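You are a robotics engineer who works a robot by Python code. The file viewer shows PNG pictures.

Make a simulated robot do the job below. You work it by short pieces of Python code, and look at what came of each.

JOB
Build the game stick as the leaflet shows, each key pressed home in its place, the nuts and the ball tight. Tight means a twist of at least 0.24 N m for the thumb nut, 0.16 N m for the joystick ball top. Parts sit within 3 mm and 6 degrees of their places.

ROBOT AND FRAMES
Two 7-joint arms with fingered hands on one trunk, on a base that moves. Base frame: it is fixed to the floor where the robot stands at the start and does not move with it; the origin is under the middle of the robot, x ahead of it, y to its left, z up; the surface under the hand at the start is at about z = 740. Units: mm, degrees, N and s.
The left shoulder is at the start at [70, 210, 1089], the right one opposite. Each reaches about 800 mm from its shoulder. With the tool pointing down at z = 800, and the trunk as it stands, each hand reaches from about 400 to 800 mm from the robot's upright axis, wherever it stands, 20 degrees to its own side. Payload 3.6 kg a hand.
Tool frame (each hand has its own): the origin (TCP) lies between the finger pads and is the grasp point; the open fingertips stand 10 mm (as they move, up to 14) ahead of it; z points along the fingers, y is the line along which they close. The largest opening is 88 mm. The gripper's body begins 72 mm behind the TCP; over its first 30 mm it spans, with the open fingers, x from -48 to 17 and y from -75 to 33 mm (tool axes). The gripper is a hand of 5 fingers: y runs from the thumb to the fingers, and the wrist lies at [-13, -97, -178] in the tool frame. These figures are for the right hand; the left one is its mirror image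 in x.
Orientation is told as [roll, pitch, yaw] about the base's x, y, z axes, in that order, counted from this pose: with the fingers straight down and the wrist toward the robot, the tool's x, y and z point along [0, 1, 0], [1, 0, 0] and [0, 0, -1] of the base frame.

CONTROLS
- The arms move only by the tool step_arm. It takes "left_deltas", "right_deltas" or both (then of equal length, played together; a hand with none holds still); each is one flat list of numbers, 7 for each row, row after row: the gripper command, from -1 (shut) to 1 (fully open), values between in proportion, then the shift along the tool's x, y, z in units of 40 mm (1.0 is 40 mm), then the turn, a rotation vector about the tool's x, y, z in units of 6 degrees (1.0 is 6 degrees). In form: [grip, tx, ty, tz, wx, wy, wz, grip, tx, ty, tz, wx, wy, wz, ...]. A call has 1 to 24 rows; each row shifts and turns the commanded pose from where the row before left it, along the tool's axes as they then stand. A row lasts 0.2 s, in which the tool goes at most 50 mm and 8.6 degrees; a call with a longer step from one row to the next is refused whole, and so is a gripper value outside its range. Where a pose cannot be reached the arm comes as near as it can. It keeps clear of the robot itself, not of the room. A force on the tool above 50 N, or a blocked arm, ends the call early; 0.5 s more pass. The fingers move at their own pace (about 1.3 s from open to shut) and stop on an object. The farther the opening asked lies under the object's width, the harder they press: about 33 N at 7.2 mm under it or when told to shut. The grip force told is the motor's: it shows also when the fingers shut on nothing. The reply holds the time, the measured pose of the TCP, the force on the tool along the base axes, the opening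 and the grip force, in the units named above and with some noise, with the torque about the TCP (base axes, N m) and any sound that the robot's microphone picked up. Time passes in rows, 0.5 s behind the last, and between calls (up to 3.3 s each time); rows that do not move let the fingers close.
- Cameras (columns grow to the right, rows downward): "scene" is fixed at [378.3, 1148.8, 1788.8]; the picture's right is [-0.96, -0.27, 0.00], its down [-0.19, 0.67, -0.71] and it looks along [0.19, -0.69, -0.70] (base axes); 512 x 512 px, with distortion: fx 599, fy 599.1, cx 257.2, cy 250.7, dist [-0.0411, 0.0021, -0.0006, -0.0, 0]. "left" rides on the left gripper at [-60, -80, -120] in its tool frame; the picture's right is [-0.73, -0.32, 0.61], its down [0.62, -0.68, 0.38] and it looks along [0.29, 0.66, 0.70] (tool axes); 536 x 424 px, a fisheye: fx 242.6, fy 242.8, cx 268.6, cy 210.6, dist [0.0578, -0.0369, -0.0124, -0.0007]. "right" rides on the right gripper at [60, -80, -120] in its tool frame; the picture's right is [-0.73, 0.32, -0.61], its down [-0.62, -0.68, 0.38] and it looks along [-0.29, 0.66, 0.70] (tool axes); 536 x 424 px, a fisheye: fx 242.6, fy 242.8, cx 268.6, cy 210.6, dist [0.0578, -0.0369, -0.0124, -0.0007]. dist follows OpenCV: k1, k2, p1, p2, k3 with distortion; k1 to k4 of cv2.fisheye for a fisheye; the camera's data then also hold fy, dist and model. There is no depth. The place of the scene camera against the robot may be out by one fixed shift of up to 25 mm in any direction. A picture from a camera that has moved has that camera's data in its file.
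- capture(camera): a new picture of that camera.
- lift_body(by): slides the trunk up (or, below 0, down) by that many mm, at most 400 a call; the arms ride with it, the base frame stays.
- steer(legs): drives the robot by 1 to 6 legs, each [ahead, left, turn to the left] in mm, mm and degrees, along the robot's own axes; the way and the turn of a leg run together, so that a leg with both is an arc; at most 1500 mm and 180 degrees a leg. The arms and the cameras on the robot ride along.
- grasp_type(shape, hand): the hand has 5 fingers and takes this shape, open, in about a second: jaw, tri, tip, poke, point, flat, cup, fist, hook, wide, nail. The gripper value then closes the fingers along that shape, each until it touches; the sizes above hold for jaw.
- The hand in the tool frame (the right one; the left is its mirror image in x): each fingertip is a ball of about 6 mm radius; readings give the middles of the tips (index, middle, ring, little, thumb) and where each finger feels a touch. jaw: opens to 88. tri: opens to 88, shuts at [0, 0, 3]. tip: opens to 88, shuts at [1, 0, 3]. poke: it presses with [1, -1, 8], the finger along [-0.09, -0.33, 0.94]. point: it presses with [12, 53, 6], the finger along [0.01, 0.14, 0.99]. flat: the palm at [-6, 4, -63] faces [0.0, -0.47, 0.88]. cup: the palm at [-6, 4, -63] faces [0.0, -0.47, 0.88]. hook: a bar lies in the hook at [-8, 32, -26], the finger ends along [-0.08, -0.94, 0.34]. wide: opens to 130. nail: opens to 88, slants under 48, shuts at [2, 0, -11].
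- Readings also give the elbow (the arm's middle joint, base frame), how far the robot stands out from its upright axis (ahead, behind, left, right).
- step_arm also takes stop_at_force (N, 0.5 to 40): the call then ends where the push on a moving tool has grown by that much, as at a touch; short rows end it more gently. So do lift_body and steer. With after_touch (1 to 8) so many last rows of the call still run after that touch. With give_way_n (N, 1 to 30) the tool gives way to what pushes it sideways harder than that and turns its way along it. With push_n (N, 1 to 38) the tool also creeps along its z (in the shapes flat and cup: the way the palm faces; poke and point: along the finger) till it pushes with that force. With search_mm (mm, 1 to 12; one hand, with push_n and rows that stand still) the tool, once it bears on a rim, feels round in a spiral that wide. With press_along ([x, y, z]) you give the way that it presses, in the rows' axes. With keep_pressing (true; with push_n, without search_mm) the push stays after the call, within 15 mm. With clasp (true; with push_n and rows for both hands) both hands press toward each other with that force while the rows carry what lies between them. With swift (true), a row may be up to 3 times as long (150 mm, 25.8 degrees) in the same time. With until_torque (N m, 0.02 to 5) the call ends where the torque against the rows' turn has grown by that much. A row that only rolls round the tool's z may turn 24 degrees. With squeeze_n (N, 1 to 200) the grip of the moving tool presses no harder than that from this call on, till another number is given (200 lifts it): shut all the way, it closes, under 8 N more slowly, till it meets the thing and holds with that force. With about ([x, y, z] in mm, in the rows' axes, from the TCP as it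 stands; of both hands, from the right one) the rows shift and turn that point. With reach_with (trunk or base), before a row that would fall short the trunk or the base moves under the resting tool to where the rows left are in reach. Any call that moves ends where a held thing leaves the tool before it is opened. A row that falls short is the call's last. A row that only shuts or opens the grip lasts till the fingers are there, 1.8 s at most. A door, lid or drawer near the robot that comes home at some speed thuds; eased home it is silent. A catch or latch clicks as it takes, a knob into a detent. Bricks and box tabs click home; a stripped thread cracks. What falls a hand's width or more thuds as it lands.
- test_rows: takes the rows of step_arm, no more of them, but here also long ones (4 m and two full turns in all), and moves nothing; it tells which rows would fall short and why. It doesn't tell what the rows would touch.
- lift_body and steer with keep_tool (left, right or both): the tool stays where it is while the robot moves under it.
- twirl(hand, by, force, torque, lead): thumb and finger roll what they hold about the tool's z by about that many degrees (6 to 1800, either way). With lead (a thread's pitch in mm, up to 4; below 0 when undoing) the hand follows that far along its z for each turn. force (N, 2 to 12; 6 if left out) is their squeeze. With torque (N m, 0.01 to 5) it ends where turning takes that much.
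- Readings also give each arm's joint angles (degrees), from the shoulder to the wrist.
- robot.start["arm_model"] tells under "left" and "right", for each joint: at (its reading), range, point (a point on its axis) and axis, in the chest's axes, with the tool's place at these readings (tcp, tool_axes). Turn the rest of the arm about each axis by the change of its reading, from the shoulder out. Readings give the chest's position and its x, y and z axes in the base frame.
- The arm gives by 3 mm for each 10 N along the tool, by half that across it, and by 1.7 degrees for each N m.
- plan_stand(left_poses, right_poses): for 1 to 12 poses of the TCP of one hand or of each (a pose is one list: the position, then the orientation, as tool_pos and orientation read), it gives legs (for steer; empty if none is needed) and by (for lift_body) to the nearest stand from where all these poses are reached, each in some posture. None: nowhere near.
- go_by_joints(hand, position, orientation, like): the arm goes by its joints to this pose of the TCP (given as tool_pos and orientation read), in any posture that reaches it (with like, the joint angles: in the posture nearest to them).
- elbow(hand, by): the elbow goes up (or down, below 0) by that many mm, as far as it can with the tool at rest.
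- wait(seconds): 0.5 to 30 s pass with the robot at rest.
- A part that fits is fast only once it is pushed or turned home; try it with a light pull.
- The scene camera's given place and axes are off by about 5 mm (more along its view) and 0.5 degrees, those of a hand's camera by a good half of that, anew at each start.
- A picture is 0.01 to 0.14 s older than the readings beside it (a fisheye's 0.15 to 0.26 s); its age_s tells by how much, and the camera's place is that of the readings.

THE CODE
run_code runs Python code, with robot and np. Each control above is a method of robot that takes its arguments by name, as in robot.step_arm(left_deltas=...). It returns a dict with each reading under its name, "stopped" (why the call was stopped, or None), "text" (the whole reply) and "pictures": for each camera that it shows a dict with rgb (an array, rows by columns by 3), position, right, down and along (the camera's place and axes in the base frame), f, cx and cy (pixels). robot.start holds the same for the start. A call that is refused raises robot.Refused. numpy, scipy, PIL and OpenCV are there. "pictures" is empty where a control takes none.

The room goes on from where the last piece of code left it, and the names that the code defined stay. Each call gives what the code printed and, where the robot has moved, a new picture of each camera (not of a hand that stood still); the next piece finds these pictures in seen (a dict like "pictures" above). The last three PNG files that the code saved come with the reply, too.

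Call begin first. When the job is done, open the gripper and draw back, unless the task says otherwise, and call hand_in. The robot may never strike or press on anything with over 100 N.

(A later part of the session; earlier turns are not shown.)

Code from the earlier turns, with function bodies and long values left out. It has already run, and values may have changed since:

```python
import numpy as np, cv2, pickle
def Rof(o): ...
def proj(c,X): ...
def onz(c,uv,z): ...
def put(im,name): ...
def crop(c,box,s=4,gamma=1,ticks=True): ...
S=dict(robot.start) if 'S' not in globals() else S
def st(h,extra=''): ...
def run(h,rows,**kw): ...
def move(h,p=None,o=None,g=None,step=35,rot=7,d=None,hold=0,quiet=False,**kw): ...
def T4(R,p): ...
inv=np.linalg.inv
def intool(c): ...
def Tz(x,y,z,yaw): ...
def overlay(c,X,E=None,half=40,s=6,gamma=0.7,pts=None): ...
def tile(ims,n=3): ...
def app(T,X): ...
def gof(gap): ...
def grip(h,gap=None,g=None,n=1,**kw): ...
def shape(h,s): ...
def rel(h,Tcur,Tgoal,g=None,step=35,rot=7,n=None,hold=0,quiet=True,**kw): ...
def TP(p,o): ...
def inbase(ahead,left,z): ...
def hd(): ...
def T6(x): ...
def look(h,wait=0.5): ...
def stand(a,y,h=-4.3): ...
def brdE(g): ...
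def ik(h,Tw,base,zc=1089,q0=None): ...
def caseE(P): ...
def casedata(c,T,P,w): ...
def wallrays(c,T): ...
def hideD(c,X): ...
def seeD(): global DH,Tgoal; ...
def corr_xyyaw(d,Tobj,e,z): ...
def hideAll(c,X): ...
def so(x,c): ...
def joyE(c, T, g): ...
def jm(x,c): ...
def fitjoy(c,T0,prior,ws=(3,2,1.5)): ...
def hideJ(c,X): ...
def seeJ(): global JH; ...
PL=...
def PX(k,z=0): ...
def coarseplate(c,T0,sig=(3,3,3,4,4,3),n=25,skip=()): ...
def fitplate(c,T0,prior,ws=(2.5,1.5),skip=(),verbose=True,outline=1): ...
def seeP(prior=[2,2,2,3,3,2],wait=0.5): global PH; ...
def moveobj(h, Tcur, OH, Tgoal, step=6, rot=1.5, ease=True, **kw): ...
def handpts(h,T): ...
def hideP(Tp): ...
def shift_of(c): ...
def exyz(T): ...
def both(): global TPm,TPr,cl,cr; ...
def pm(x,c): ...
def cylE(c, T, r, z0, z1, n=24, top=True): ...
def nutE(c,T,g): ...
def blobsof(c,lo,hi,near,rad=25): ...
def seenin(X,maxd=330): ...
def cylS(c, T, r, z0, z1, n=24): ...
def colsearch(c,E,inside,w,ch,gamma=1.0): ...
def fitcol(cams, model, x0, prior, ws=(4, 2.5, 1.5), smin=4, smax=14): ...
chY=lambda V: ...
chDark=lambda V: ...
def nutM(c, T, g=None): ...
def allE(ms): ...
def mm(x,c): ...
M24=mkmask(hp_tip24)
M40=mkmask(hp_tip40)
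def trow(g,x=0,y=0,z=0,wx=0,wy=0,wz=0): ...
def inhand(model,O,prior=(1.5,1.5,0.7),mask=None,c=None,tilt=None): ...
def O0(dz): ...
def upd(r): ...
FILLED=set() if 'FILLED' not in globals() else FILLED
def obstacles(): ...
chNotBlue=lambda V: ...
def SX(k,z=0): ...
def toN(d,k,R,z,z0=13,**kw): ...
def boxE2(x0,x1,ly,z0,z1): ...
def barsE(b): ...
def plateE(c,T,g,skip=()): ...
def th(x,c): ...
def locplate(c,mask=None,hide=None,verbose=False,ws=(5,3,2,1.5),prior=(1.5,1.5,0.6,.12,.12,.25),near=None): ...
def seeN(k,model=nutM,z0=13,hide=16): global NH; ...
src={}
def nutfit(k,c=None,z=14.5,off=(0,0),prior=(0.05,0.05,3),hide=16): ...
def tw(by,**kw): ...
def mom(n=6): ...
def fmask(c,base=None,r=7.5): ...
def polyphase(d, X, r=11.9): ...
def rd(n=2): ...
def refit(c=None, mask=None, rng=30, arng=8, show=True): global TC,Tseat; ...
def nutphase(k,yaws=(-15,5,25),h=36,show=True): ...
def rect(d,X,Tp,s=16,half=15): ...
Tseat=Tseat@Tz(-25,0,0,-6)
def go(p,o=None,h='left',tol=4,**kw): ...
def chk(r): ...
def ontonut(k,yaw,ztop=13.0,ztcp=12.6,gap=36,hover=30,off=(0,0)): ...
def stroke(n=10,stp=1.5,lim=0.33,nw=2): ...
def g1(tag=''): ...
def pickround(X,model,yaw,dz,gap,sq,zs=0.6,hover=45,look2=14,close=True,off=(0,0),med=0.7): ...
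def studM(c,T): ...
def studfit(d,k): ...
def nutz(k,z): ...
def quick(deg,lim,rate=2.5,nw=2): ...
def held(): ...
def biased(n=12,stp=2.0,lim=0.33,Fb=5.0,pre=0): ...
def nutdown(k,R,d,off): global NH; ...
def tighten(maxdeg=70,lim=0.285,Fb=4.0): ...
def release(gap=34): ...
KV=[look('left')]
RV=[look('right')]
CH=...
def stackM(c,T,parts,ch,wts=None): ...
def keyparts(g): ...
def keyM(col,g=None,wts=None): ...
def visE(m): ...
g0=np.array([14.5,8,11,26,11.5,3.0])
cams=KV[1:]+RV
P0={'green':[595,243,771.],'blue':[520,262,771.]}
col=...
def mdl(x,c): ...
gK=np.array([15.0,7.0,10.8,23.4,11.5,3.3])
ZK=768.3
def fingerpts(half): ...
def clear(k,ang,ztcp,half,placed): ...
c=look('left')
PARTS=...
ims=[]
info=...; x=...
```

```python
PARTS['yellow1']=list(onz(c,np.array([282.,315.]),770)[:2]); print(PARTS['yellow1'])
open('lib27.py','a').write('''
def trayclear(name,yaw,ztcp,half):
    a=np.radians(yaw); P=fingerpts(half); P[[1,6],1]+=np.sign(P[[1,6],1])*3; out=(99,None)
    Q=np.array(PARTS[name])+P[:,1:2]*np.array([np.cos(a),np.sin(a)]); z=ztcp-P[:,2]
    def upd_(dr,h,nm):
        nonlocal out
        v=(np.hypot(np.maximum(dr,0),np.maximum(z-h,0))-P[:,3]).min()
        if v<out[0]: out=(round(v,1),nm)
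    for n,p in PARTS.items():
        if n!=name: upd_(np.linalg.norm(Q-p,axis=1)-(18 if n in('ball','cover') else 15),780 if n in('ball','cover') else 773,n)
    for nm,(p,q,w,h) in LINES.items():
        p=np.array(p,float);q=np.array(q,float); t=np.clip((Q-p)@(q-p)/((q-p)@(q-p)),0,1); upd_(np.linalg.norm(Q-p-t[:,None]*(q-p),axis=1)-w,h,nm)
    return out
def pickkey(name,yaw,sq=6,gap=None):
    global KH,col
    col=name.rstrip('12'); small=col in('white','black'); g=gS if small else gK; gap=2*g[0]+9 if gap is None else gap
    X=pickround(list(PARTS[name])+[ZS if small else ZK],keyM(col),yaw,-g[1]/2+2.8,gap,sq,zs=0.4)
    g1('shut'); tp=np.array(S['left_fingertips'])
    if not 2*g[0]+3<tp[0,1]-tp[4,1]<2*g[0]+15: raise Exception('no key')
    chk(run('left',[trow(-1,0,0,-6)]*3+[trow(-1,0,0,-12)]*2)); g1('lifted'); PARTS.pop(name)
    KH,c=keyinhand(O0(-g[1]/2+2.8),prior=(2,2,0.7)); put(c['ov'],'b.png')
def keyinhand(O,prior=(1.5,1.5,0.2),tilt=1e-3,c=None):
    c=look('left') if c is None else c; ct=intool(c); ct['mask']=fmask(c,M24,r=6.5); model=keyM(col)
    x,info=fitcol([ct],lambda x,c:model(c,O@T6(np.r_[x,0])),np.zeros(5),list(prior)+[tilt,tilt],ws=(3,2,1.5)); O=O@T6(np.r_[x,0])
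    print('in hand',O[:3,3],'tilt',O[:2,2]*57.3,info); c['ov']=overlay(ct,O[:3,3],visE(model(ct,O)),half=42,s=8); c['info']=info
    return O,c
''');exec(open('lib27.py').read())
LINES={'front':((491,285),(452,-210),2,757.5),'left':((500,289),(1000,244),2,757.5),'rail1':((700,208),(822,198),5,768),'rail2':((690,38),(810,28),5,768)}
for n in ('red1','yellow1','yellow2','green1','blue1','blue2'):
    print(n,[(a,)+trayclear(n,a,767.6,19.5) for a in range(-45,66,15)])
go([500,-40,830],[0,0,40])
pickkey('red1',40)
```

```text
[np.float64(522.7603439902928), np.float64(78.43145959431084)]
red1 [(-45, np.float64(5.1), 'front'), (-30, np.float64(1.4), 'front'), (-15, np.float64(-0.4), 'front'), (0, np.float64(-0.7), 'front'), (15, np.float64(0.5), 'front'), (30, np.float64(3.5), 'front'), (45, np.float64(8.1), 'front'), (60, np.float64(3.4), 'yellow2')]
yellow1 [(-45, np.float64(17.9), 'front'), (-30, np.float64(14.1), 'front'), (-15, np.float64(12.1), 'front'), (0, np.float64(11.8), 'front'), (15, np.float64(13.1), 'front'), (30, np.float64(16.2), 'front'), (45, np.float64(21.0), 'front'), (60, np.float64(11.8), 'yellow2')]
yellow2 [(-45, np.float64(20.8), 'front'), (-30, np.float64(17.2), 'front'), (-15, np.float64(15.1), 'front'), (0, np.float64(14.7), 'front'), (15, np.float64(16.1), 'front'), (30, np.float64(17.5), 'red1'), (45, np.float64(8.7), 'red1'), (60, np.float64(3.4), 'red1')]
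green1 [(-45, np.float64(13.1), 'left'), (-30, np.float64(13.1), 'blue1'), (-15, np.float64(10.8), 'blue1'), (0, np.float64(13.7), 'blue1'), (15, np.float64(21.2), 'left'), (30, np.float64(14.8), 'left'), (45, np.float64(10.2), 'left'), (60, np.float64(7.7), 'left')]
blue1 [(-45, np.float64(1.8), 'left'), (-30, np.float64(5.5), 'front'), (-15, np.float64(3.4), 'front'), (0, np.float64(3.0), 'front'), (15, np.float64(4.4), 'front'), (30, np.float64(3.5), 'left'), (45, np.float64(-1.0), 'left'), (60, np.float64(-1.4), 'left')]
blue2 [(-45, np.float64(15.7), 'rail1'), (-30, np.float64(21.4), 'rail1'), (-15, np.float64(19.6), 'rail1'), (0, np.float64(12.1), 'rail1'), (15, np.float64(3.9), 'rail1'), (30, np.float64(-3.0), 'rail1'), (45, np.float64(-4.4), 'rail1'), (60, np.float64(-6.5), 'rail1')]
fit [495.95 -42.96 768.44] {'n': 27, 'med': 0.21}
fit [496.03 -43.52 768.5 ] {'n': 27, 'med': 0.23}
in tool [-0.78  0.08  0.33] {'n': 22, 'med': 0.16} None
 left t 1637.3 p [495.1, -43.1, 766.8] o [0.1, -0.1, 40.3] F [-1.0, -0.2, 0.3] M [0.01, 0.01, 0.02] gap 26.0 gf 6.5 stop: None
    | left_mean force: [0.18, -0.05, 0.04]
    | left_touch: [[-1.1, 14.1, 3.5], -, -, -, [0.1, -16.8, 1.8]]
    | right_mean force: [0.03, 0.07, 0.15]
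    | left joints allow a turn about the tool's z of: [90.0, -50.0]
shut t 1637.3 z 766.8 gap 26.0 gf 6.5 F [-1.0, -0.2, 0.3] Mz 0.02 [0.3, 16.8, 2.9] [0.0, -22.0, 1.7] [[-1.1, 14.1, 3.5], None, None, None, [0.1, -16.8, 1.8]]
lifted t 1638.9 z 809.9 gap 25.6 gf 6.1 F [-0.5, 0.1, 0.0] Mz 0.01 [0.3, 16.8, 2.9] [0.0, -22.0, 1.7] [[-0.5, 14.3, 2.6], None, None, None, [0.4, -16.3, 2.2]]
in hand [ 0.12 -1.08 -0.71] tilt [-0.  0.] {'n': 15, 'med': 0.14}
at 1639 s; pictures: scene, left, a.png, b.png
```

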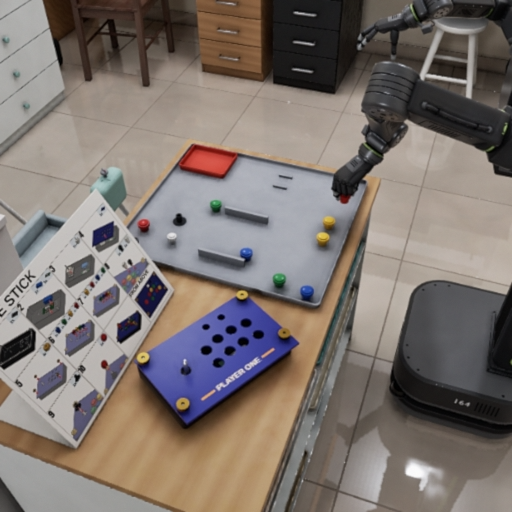

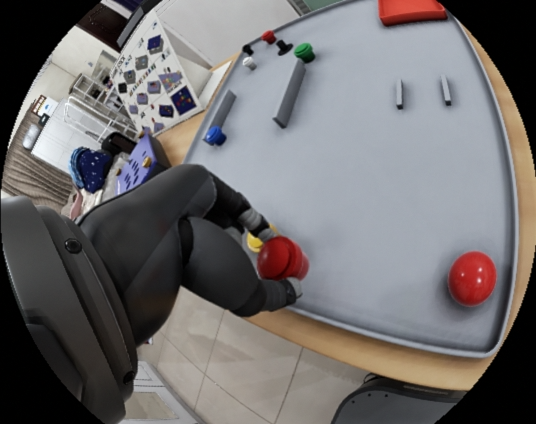

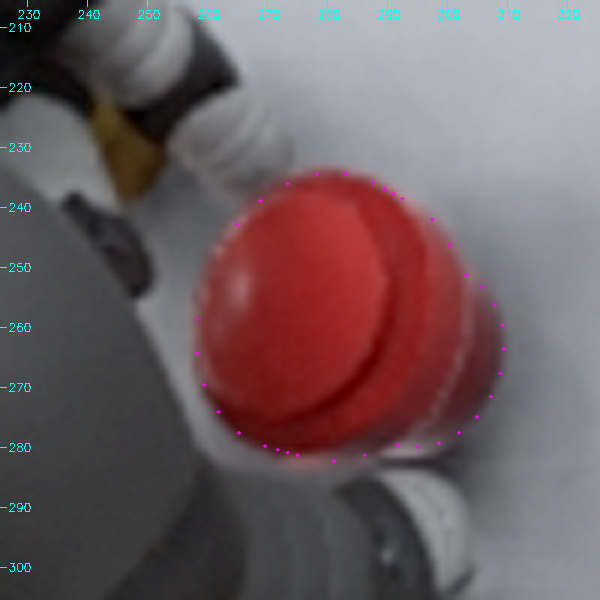

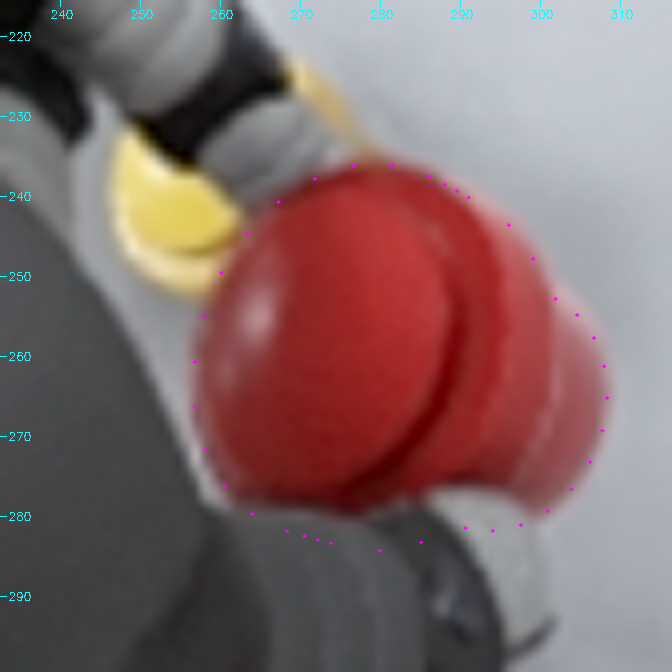

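```python
open('lib27.py','a').write('''
def KX(k,z=0): return app(Tseat,PX(k,z))
def pyaw(): return float(np.degrees(np.arctan2(Tseat[1,0],Tseat[0,0])))
def seeK(k,update=True):
    global KH
    g=gS if k[0]=='s' else gK
    c=look('left')
    if update:
        O,c=keyinhand(KH,prior=(0.8,0.8,0.1),c=c)
        if c['info']['n']>=10 and c['info']['med']<0.45: KH=O
    d=locplate(c,fmask(c,M24),[(app(c['T']@KH,[0,0,z]),r) for z,r in ((0,g[0]+2),(-g[1],g[0]+2),(-g[3]+5,g[2]+4))])
    e=inv(Tseat)[:3,:3]@(app(d['T']@KH,[0,0,-g[3]])-KX(k)); print('   err (bottom)',e,'loc',d['x'],S['left_mean force']); return d,e
def toK(d,k,R,z,**kw):
    g=gS if k[0]=='s' else gK
    return rel('left',d['T'],T4(R,KX(k,z)-R@app(KH,[0,0,-g[3]])),**kw)
def overhole(k,ang,a=105,y=None):
    y=KX(k)[1]-150 if y is None else y
    go(inbase(490,130,915),[0,0,hd()+pyaw()+ang+4]); stand(a,y)
    R=Rof([0,0,pyaw()+ang]); go(KX(k,75),R)
    d,e=seeK(k,update=False)
    if np.abs(d['x'][:2]).max()>2.5: refit(mask=M24,rng=8,arng=2,show=False); d,e=seeK(k,update=False)
    chk(toK(d,k,R,15,step=14)); d,e=seeK(k,update=col!='blue')
    for i in range(3):
        chk(toK(d,k,R,3,step=6,stop_at_force=3)); d,e=seeK(k,update=col!='blue')
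        if np.hypot(*e[:2])<0.6: break
    put(overlay(d,KX(k,8),np.concatenate([d['E'],visE(keyM(col)(d,d['T']@KH))]),half=70,s=6),'a.png')
    return d,e
''');exec(open('lib27.py').read())
k='t1'; d,e=overhole(k,15)
```

```text
base [134.7, 345.6, -4.5]
   err (bottom) [-2.01  1.06 51.48] loc [-0.18  0.37 -0.28  0.   -0.    0.04] [0.15, 0.15, -0.06]
in hand [ 0.14 -0.63 -0.72] tilt [-0.  0.] {'n': 14, 'med': 0.22}
   err (bottom) [ 0.03 -0.77 14.87] loc [-0.04 -0.51 -0.42 -0.01  0.01  0.05] [0.19, 0.28, -0.06]
in hand [ 0.09 -0.59 -0.72] tilt [-0.  0.] {'n': 10, 'med': 0.3}
   err (bottom) [ 0.65 -0.06  3.52] loc [ 0.65  0.75 -0.24 -0.01 -0.    0.04] [-0.13, -0.04, 0.12]
in hand [-0.17 -0.34 -0.72] tilt [-0. -0.] {'n': 11, 'med': 0.13}
   err (bottom) [0.11 0.   3.42] loc [ 1.01  0.31  0.16 -0.01  0.01  0.06] [0.21, 0.06, -0.14]
at 1651 s; pictures: scene, right, left, a.png
```

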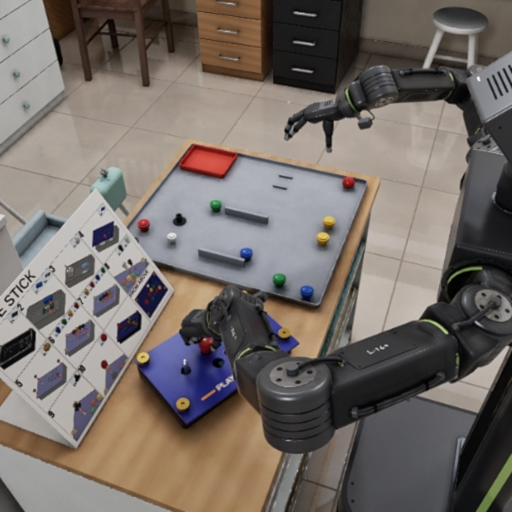

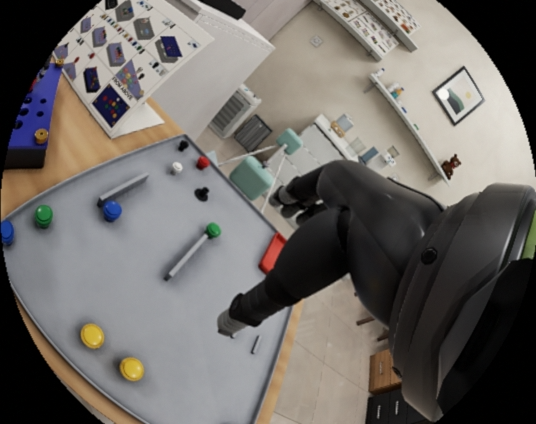

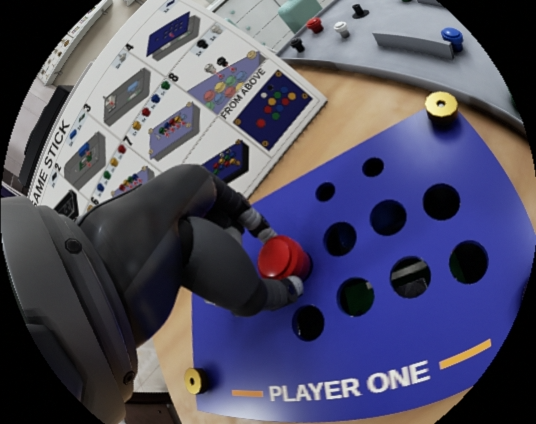

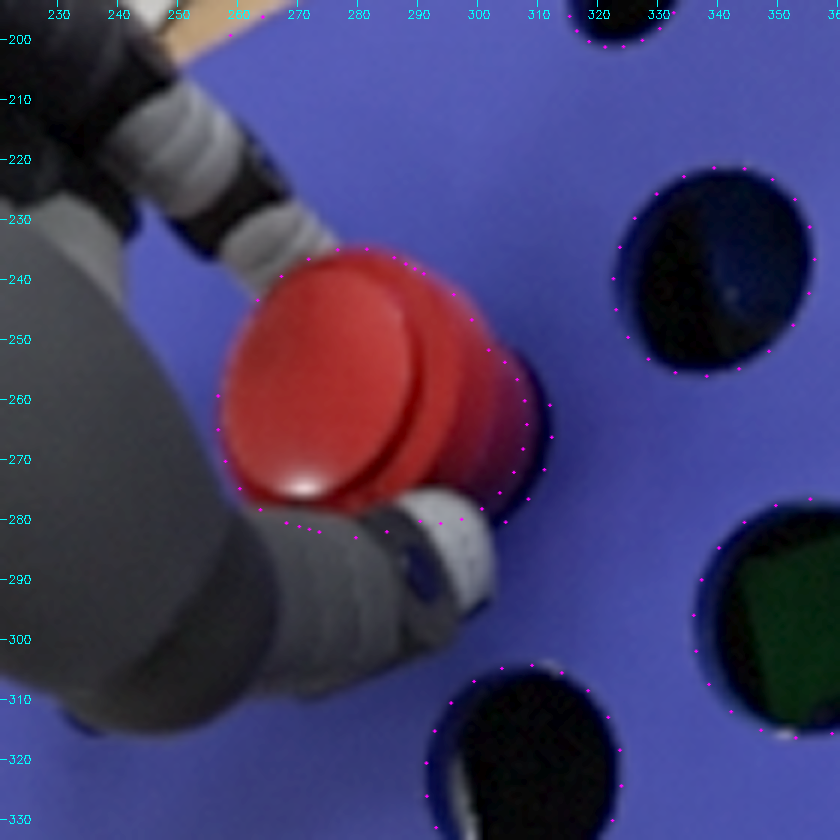

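```python
r=run('left',[trow(-1,0,0,1.25)]*10,stop_at_force=3); st('left')
d,e=seeK(k)
put(overlay(d,KX(k,8),np.concatenate([d['E'],visE(keyM(col)(d,d['T']@KH))]),half=60,s=6),'a.png')
```

```text
left t 1653.5 p [682.9, 497.3, 814.1] o [-0.1, 0.1, -18.8] F [0.5, 0.4, -0.7] M [-0.01, -0.01, -0.02] gap 23.6 gf 6.3 stop: stopped in row 9 (left hand): the force on the tool changed by as much as was asked; the commanded pose now lies on the row's line, as far along as the tool got
    | left_touch: [[-0.9, 14.7, 3.2], -, -, -, [-0.5, -16.0, 2.1]]
    | left joints allow a turn about the tool's z of: [20.0, -120.0]
    | stopped in row 9 (left hand): the force on the tool changed by as much as was asked; the commanded pose now lies on the row's line, as far along as the tool got
in hand [ 0.21 -0.35 -0.72] tilt [-0. -0.] {'n': 14, 'med': 0.18}
   err (bottom) [ 0.09  0.58 -3.66] loc [ 0.62  0.64  0.18 -0.01  0.01  0.07] [0.77, -0.3, -0.33]
at 1654 s; pictures: scene, left, a.png
```

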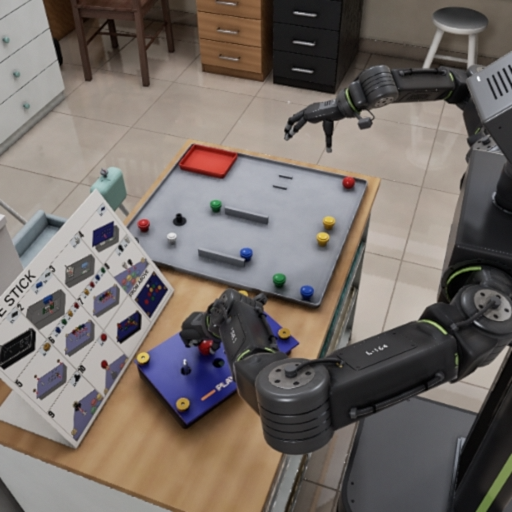

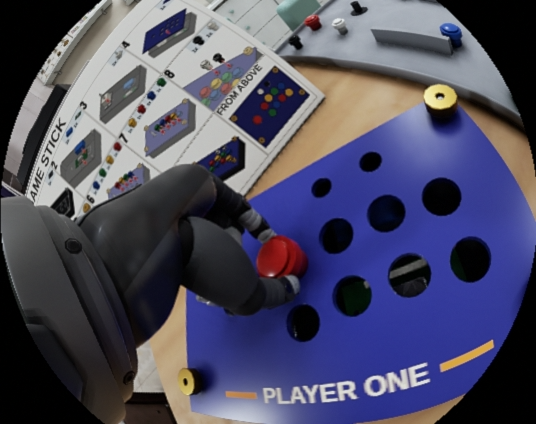

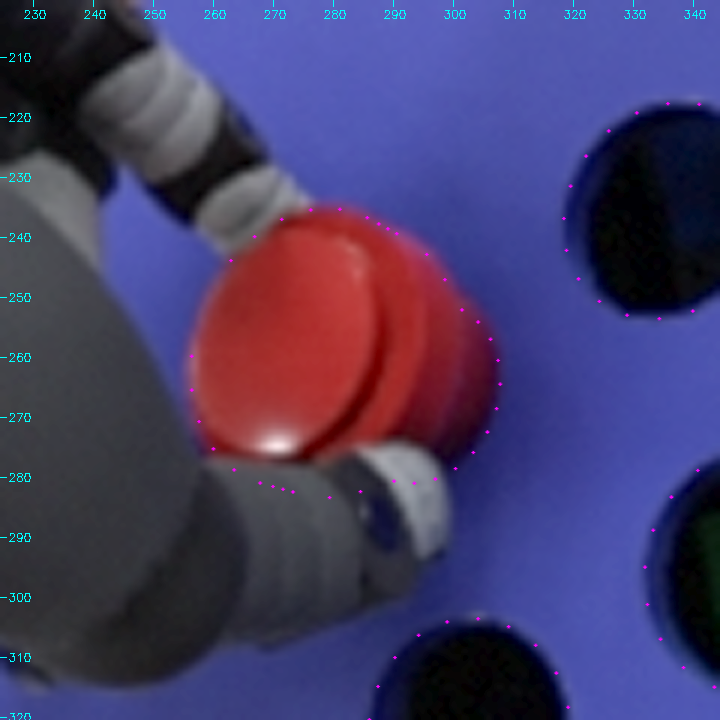

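```python
open('lib27.py','a').write('''
def keyfit(k,z0,yaws=None,h=45,colr=None,tilt=False):
    colr=col if colr is None else colr; cs=[]
    for yaw in ([None] if yaws is None else yaws):
        if yaw is not None: go(KX(k,h),[0,0,yaw],hold=1)
        c=look('left'); cs.append(locplate(c,fmask(c),[(KX(k,z),19) for z in (2,z0)]))
    m=keyM(colr,wts=[1,0,1] if z0<10 else None)
    x,info=fitcol(cs,lambda x,c:m(c,Tseat@Tz(*PX(k),0)@T6(np.r_[x,0])),[0,0,z0,0,0],[0.5,0.5,5]+[3 if tilt else 1e-3]*2,ws=(7,4,2.5,1.5))
    print(k,'collar top',x,info); put(tile([overlay(d,KX(k,8),visE(m(d,Tseat@Tz(*PX(k),0)@T6(np.r_[x,0]))),half=40,s=6) for d in cs]),'a.png'); return x,cs
''');exec(open('lib27.py').read())
grip('left',39); move('left',d=[0,0,25],step=8,quiet=True)
x,cs=keyfit(k,19.7,(-20,25),h=55,tilt=True)
```

```text
t1 collar top [-0.26 -0.83  8.5   8.87 -2.03] {'n': 54, 'med': 0.26}
at 1661 s; pictures: scene, left, a.png
```

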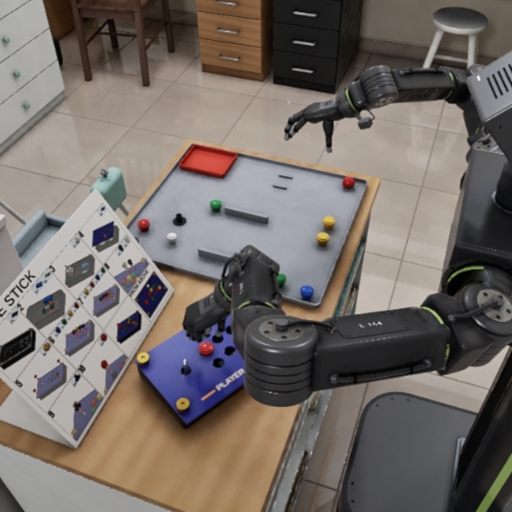

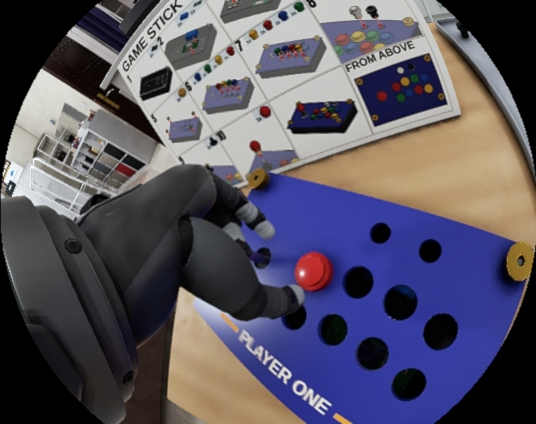

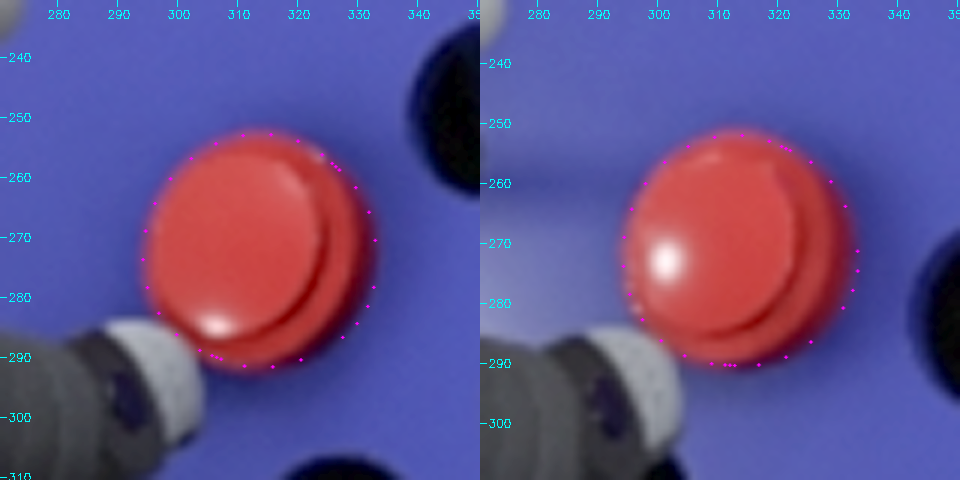

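```python
x,cs=keyfit(k,9,(-20,25),h=55)
go(KX(k,60),[0,0,0]); shape('left','poke'); print(S['left_fingertips']); grip('left',g=-1,squeeze_n=200); print(S['left_fingertips']); st('left')
c=look('left'); put(crop(c,(100,120,400,400),3,0.7),'b.png')
```

```text
t1 collar top [-0.39 -0.07  9.11  0.    0.  ] {'n': 42, 'med': 0.3}
[[-1.5, 5.6, 3.5], [7.8, -2.5, -36.7], [20.4, -6.0, -40.7], [33.2, -6.9, -47.5], [-9.7, 0.9, -32.7]]
[[-1.6, 1.3, 2.6], [8.5, -2.3, -38.8], [20.6, -6.6, -45.1], [30.9, -6.8, -51.8], [-5.5, -1.4, -34.7]]
 left t 1669.3 p [680.8, 498.2, 854.8] o [0.3, 0.1, -0.3] F [-0.4, -0.8, -0.2] M [0.02, 0.0, 0.03] gap 0.0 gf 0.1 stop: None
    | left_mean force: [-0.09, -0.27, -0.09]
    | right_mean force: [-0.21, -0.03, 0.52]
    | left joints allow a turn about the tool's z of: [40.0, -90.0]
at 1670 s; pictures: scene, left, a.png, b.png
```

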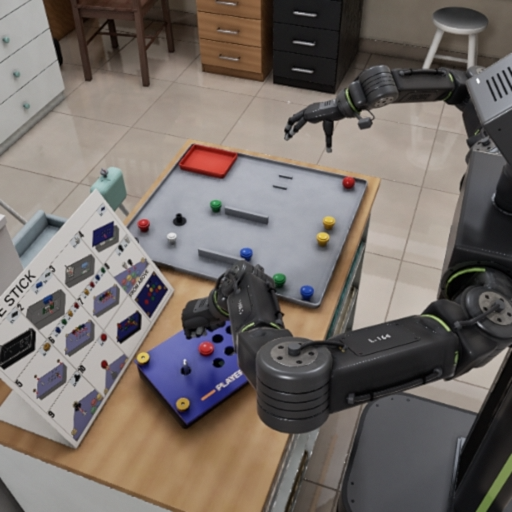

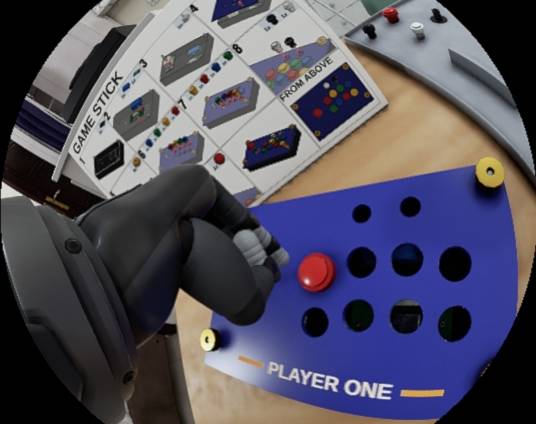

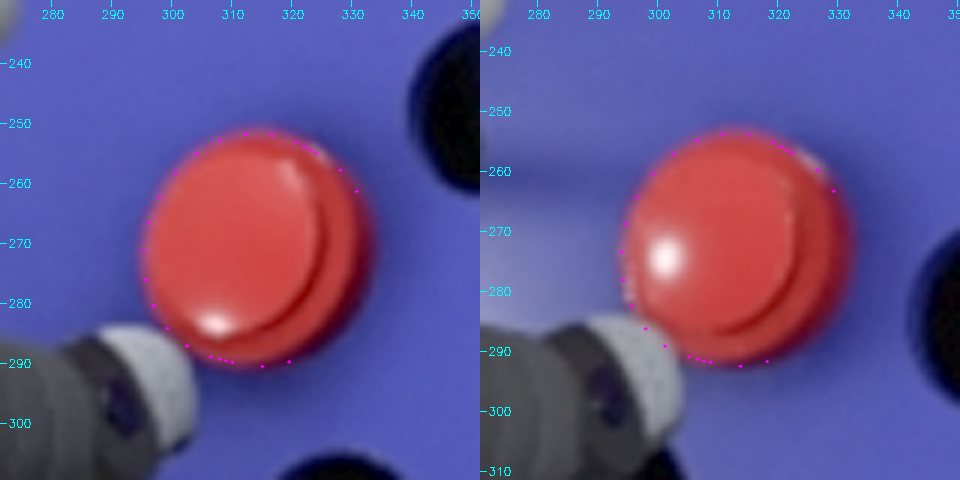

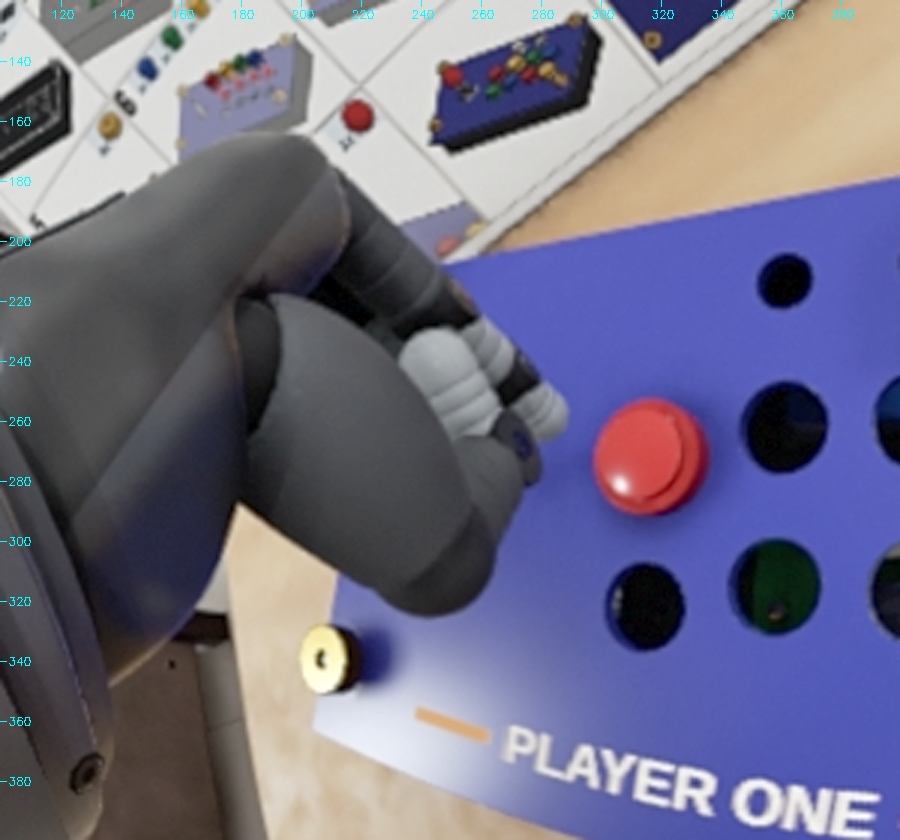

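```python
open('lib27.py','a').write('''
def snd(r): return [l for l in r['text'].split('\\n') if any(w in l.lower() for w in ('sound','click','crack','thud','heard','snap'))]
BALL=np.array([-1.6,1.3,2.6])
def pokeover(k,yaw=0,pitch=-14,h=24):
    R=Rof([0,pitch,yaw]); go(KX(k,h+16)-R@BALL,R,hold=1)
    c=look('left'); d=locplate(c,cv2.dilate(M24,np.ones((15,15),np.uint8)),[(KX(k,6),19)],near=KX(k))
    chk(rel('left',d['T'],T4(R,KX(k,h)-R@BALL),step=8,stop_at_force=4)); return R
''');exec(open('lib27.py').read())
R=pokeover(k)
for i in range(16):
    r=move('left',d=[0,0,-1.2],quiet=True,stop_at_force=12); F=r['left_contact_force']
    zb=app(TP(r['left_tool_pos'],r['left_orientation']),r['left_fingertips'][0])[2]-795
    print(i,'ball z %.1f'%zb,F,r['left_fingertips'][0],snd(r),r['stopped'])
    if F[2]>24 or snd(r) or r['stopped']: break
```

```text
0 ball z 22.4 [0.5, -0.4, -0.1] [-2.0, -0.1, 3.1] [] None
1 ball z 21.9 [0.9, 0.1, 0.5] [-2.0, -0.1, 3.1] [] None
2 ball z 21.6 [0.7, 0.6, 0.3] [-2.0, -0.1, 3.1] [] None
3 ball z 17.6 [-0.3, 1.1, 0.3] [-2.0, -0.1, 3.1] [] None
4 ball z 18.6 [-0.6, 0.7, 3.3] [-1.9, 0.8, 2.2] [] None
5 ball z 17.7 [-0.7, 1.3, 5.9] [-1.4, -0.1, 3.0] ['heard: snap'] None
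at 1677 s; pictures: scene, left
```

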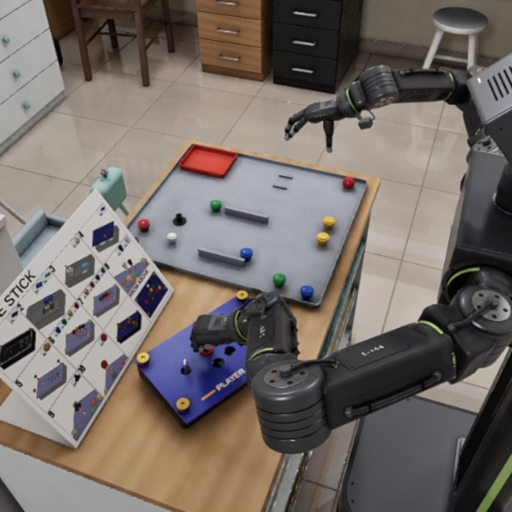

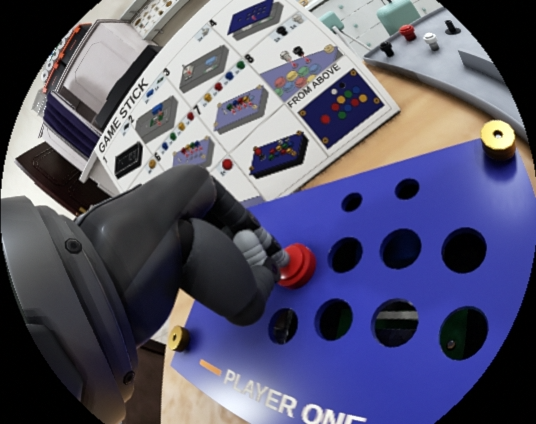

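```python
for i in range(6):
    r=move('left',d=[0,0,-1.2],quiet=True,stop_at_force=12); F=r['left_contact_force']
    zb=app(TP(r['left_tool_pos'],r['left_orientation']),r['left_fingertips'][0])[2]-795
    print(i,'ball z %.1f'%zb,F,r['left_fingertips'][0],snd(r),r['stopped'])
    if F[2]>14 or r['stopped']: break
r=move('left',d=[0,0,45],quiet=True,step=12); print(snd(r))
shape('left','tip'); grip('left',40)
x,cs=keyfit(k,7.5,(-20,25),h=55); FILLED.add(k)
```

```text
0 ball z 18.0 [0.3, 0.8, 10.3] [-1.4, -0.1, 3.0] [] None
1 ball z 17.7 [-0.3, 1.0, 11.3] [-1.4, -0.1, 3.0] [] None
2 ball z 17.7 [-0.1, 1.5, 14.4] [-2.7, 0.4, 3.3] [] None
[]
t1 collar top [-0.06 -0.42  9.96  0.    0.  ] {'n': 41, 'med': 0.3}
at 1688 s; pictures: scene, left, a.png
```

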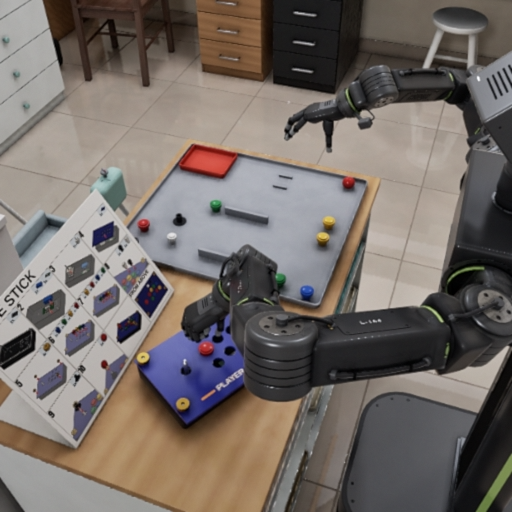

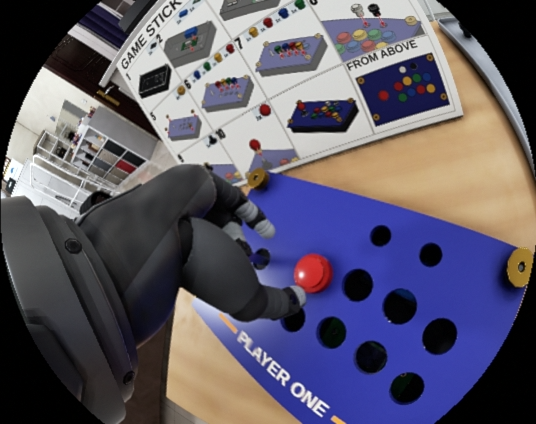

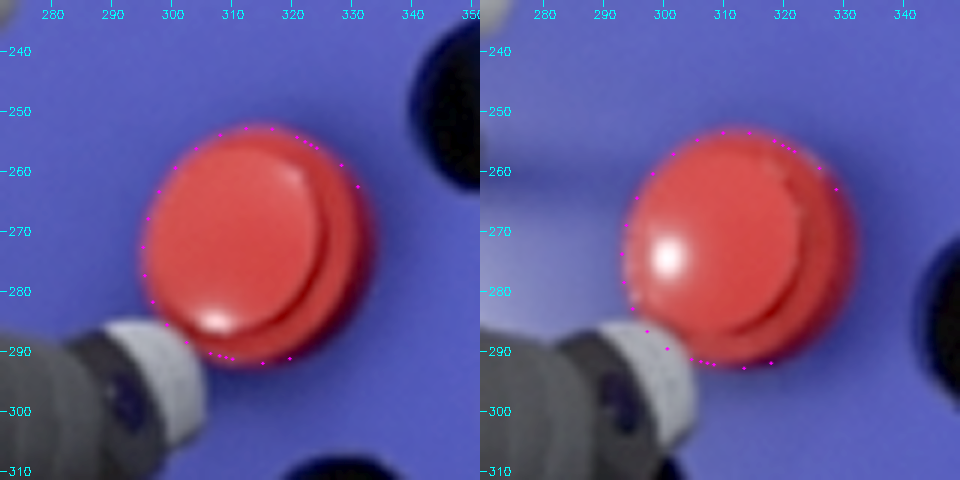

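```python
open('lib27.py','a').write('''
def seatM(colr):
    g=gS if colr in('white','black') else gK
    return lambda c,T: stackM(c,T,[(g[0],-g[1],0),(g[4],0,g[5])],CH[colr])
def keyfit(k,z0=8,yaws=None,h=55,colr=None,cs=None):
    colr=col if colr is None else colr
    if cs is None:
        cs=[]
        for yaw in ([None] if yaws is None else yaws):
            if yaw is not None: go(KX(k,h),[0,0,yaw],hold=1)
            c=look('left'); cs.append(locplate(c,fmask(c),[(KX(k,z),19) for z in (2,z0)]))
    m=seatM(colr)
    x,info=fitcol(cs,lambda x,c:m(c,Tseat@Tz(*(PX(k)+x),0)),[0,0,z0],[0.3,0.3,5],ws=(6,4,2.5,1.5))
    print(k,'collar top',x,info); put(tile([overlay(d,KX(k,8),visE(m(d,Tseat@Tz(*(PX(k)+x),0))),half=40,s=6) for d in cs]),'a.png'); return x,cs
def presskey(k,yaw=0,Fmax=15):
    go(KX(k,55),[0,0,yaw]); shape('left','poke'); grip('left',g=-1,squeeze_n=200)
    pokeover(k,yaw); heard=[]; log=[]
    for i in range(22):
        r=move('left',d=[0,0,-1.3],quiet=True,stop_at_force=12); F=r['left_contact_force']; heard+=snd(r)
        zb=app(TP(r['left_tool_pos'],r['left_orientation']),r['left_fingertips'][0])[2]-795
        log.append((round(zb,1),F[2])+tuple(snd(r)))
        if F[2]>(Fmax if heard else 24) or r['stopped'] or np.hypot(F[0],F[1])>8: break
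    print('press',k,[tuple(float(v) if not isinstance(v,str) else v for v in l) for l in log],r['stopped'])
    r=move('left',d=[0,0,45],quiet=True,step=12); heard+=snd(r)
    shape('left','tip'); grip('left',40); FILLED.add(k); return heard
def dropkey(k,depth=9.0,gap=None):
    g=gS if k[0]=='s' else gK
    r=run('left',[trow(-1,0,0,depth/8)]*8,stop_at_force=3); print('lower',r['stopped'],r['left_contact_force'],snd(r))
    d,e=seeK(k,update=False)
    if e[2]>-2: raise Exception('not in the hole')
    r=grip('left',2*g[0]+6 if gap is None else gap); print('open',r['left_contact_force'],snd(r),S.get('left_touch'))
    chk(move('left',d=[0,0,25],step=8,quiet=True))
''');exec(open('lib27.py').read())
x,cs=keyfit(k,8,cs=cs)
go(inbase(480,150,900),[0,0,0],g=gof(39))
stand(55,-60)
go([522,78,840],[0,0,0])
pickkey('yellow1',0)
```

```text
t1 collar top [ 0.16 -0.29  8.52] {'n': 54, 'med': 0.32}
base [56.5, -59.4, -4.3]
fit [524.48  79.03 768.32] {'n': 27, 'med': 0.13}
fit [525.37  78.95 768.4 ] {'n': 28, 'med': 0.16}
in tool [-0.81 -0.39 -1.17] {'n': 23, 'med': 0.18} None
 left t 1700.6 p [523.4, 78.6, 766.0] o [0.3, 0.2, 0.3] F [0.1, -0.9, -0.1] M [0.01, 0.0, -0.01] gap 28.2 gf 6.3 stop: None
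    | left_mean force: [0.15, -0.16, -0.02]
    | left_touch: [[-0.7, 14.9, 2.3], -, -, -, [-0.1, -15.6, 1.8]]
    | right_mean force: [0.25, -0.18, -0.14]
    | left joints allow a turn about the tool's z of: [50.0, -90.0]
shut t 1700.6 z 766.0 gap 28.2 gf 6.3 F [0.1, -0.9, -0.1] Mz -0.01 [-0.2, 19.8, 3.1] [-0.1, -19.8, 1.7] [[-0.7, 14.9, 2.3], None, None, None, [-0.1, -15.6, 1.8]]
lifted t 1702.3 z 809.6 gap 27.5 gf 5.8 F [0.1, -0.5, 0.5] Mz -0.01 [-0.2, 19.8, 3.1] [-0.1, -19.8, 1.7] [[-0.8, 15.0, 2.8], None, None, None, [-0.5, -16.0, 2.0]]
in hand [ 0.55  0.04 -0.72] tilt [ 0. -0.] {'n': 15, 'med': 0.07}
at 1703 s; pictures: scene, right, left, a.png, b.png
```

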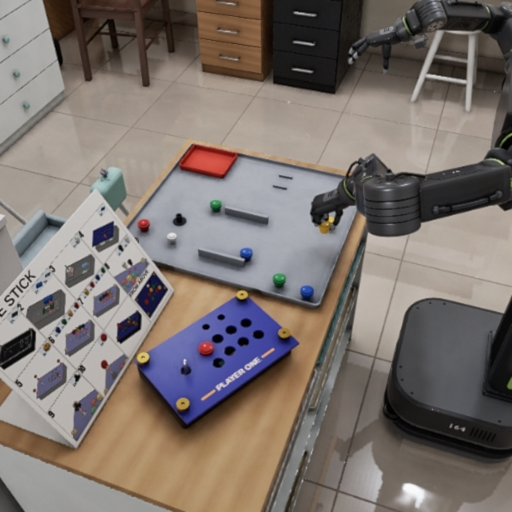

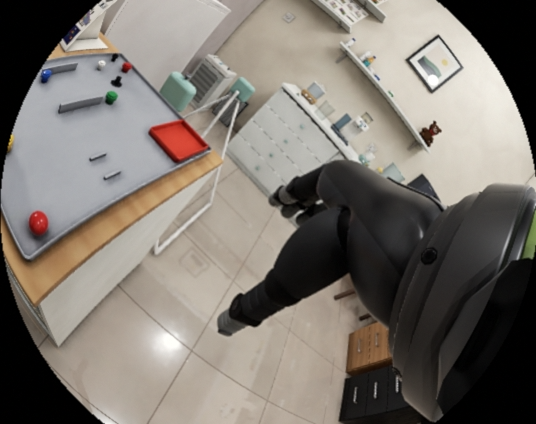

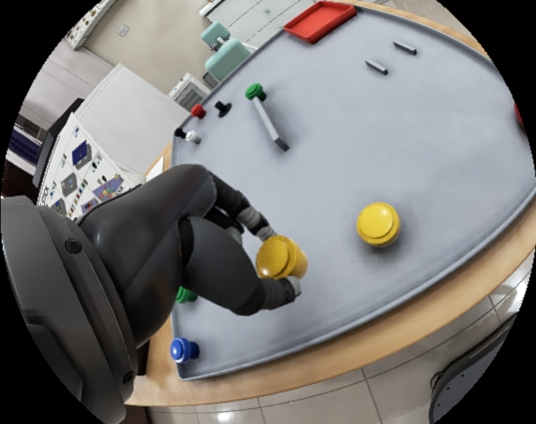

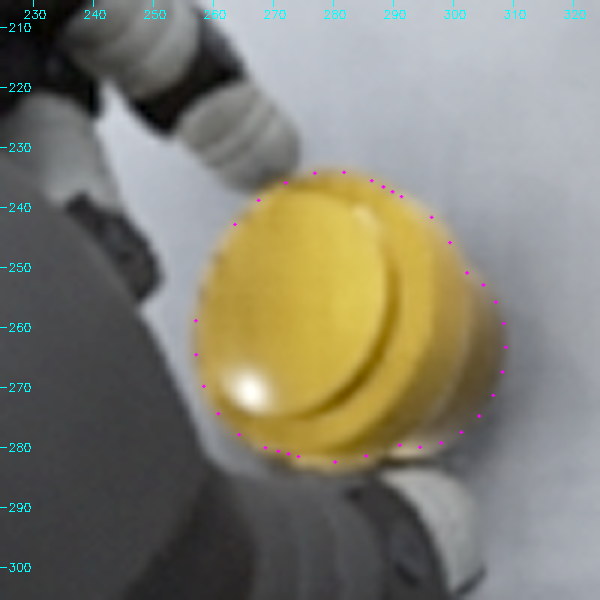

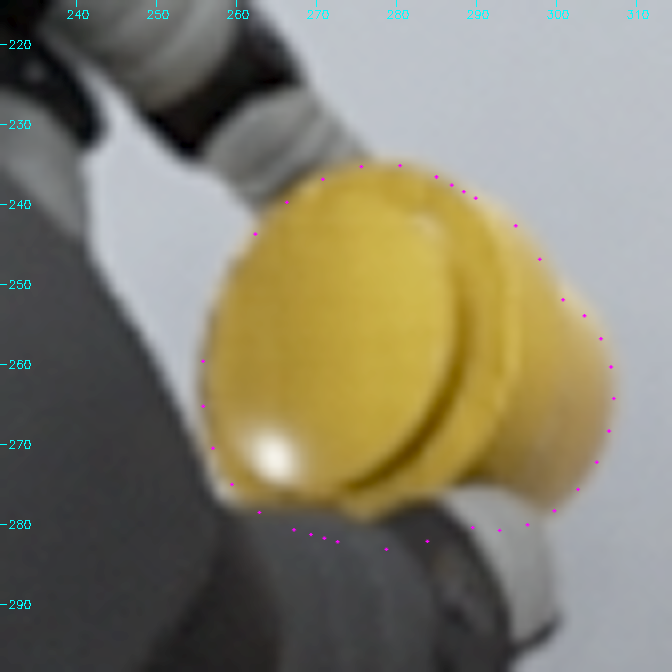

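```python
k='t2'; d,e=overhole(k,15)
dropkey(k)
x,cs=keyfit(k,9,(-10,))
```

```text
base [124.5, 317.5, -4.3]
   err (bottom) [-2.65  2.28 51.8 ] loc [ 0.18  0.33 -0.21 -0.   -0.01 -0.01] [-0.11, -0.32, -0.36]
in hand [ 0.59  0.62 -0.73] tilt [ 0. -0.] {'n': 14, 'med': 0.33}
   err (bottom) [ 1.59 -1.   15.16] loc [ 0.71  0.01 -0.25 -0.01  0.01  0.03] [0.1, -0.07, 0.08]
in hand [ 1.53  0.86 -0.74] tilt [-0. -0.] {'n': 11, 'med': 0.21}
   err (bottom) [0.04 1.5  2.89] loc [-0.29  0.47  0.03 -0.01  0.01  0.04] [0.15, -0.17, -0.02]
in hand [ 1.06  0.93 -0.73] tilt [ 0. -0.] {'n': 13, 'med': 0.19}
   err (bottom) [0.52 0.1  2.25] loc [ 0.31 -0.34 -0.3  -0.01  0.02 -0.01] [-0.03, -0.31, -0.52]
lower stopped in row 8 (left hand): the force on the tool changed by as much as was asked; the commanded pose now lies on the row's line, as far along as the tool got [0.4, 0.6, -0.5] []
   err (bottom) [ 0.3  -0.37 -2.7 ] loc [ 0.86 -0.07 -0.38 -0.02  0.03 -0.01] [0.88, -0.01, -0.9]
open [-0.4, 0.0, -0.1] [] None
t2 collar top [-0.05  0.07  6.75] {'n': 27, 'med': 0.27}
at 1720 s; pictures: scene, right, left, a.png
```

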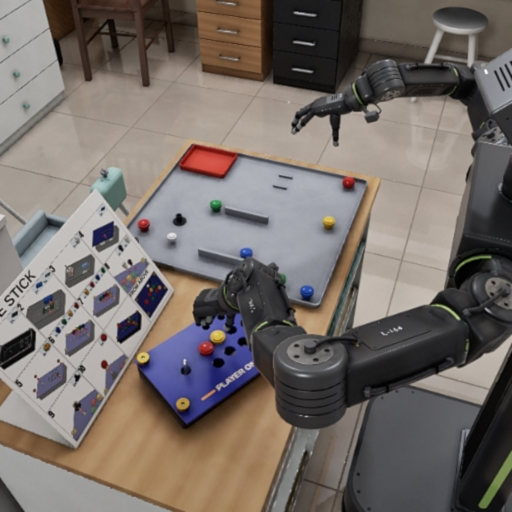

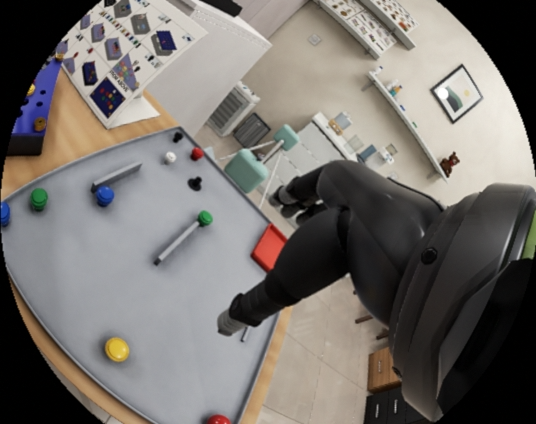

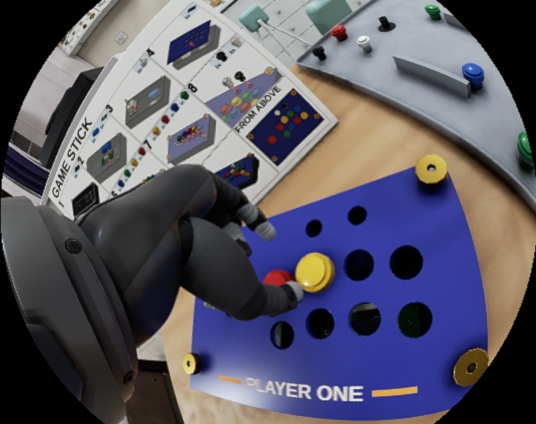

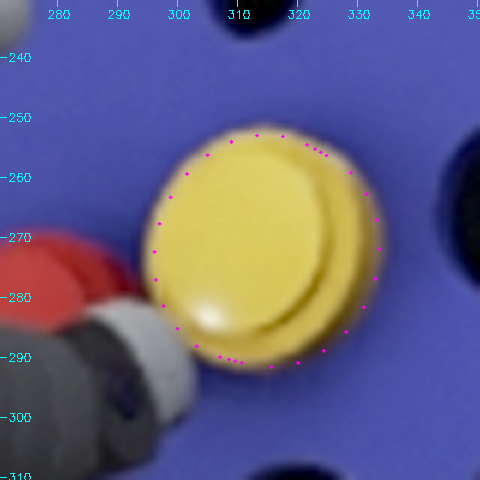

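```python
h=presskey(k); print(h)
if not h: raise Exception('no snap')
go(inbase(480,130,900),[0,0,10],g=gof(39))
stand(80,100)
go([595,242,840],[0,0,15])
pickkey('green1',15)
```

```text
press t2 [(22.5, 1.1), (21.4, -0.3), (18.1, 0.1), (17.7, 0.9), (19.8, 3.0), (18.9, 6.7, 'heard: snap'), (19.5, 10.6), (18.6, 12.7), (20.1, 14.8), (16.5, 17.5)] None
['heard: snap']
base [90.4, 97.7, -4.2]
fit [593.94 241.43 768.36] {'n': 26, 'med': 0.18}
fit [594.41 241.35 768.46] {'n': 26, 'med': 0.15}
in tool [ 0.07 -0.21 -1.35] {'n': 24, 'med': 0.1} None
 left t 1749.3 p [594.2, 241.8, 767.1] o [-0.2, 0.3, 14.9] F [-1.2, 0.4, 0.4] M [0.0, -0.01, 0.03] gap 27.8 gf 6.5 stop: None
    | left_mean force: [-0.12, -0.22, 0.07]
    | left_touch: [[-0.2, 15.0, 3.0], -, -, -, [-0.8, -16.6, 1.9]]
    | right_mean force: [-0.02, -0.08, -0.13]
    | left joints allow a turn about the tool's z of: [60.0, -100.0]
shut t 1749.3 z 767.1 gap 27.8 gf 6.5 F [-1.2, 0.4, 0.4] Mz 0.03 [-0.6, 18.3, 2.7] [-1.1, -20.1, 2.3] [[-0.2, 15.0, 3.0], None, None, None, [-0.8, -16.6, 1.9]]
lifted t 1751.0 z 808.9 gap 25.8 gf 5.9 F [0.4, 0.0, 0.6] Mz 0.0 [-0.6, 18.3, 2.7] [-0.7, -20.7, 2.9] [[0.4, 14.5, 3.3], None, None, None, [-1.2, -16.0, 3.2]]
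in hand [ 0.36 -0.39 -0.68] tilt [-0. -0.] {'n': 15, 'med': 0.07}
at 1752 s; pictures: scene, right, left, a.png, b.png
```

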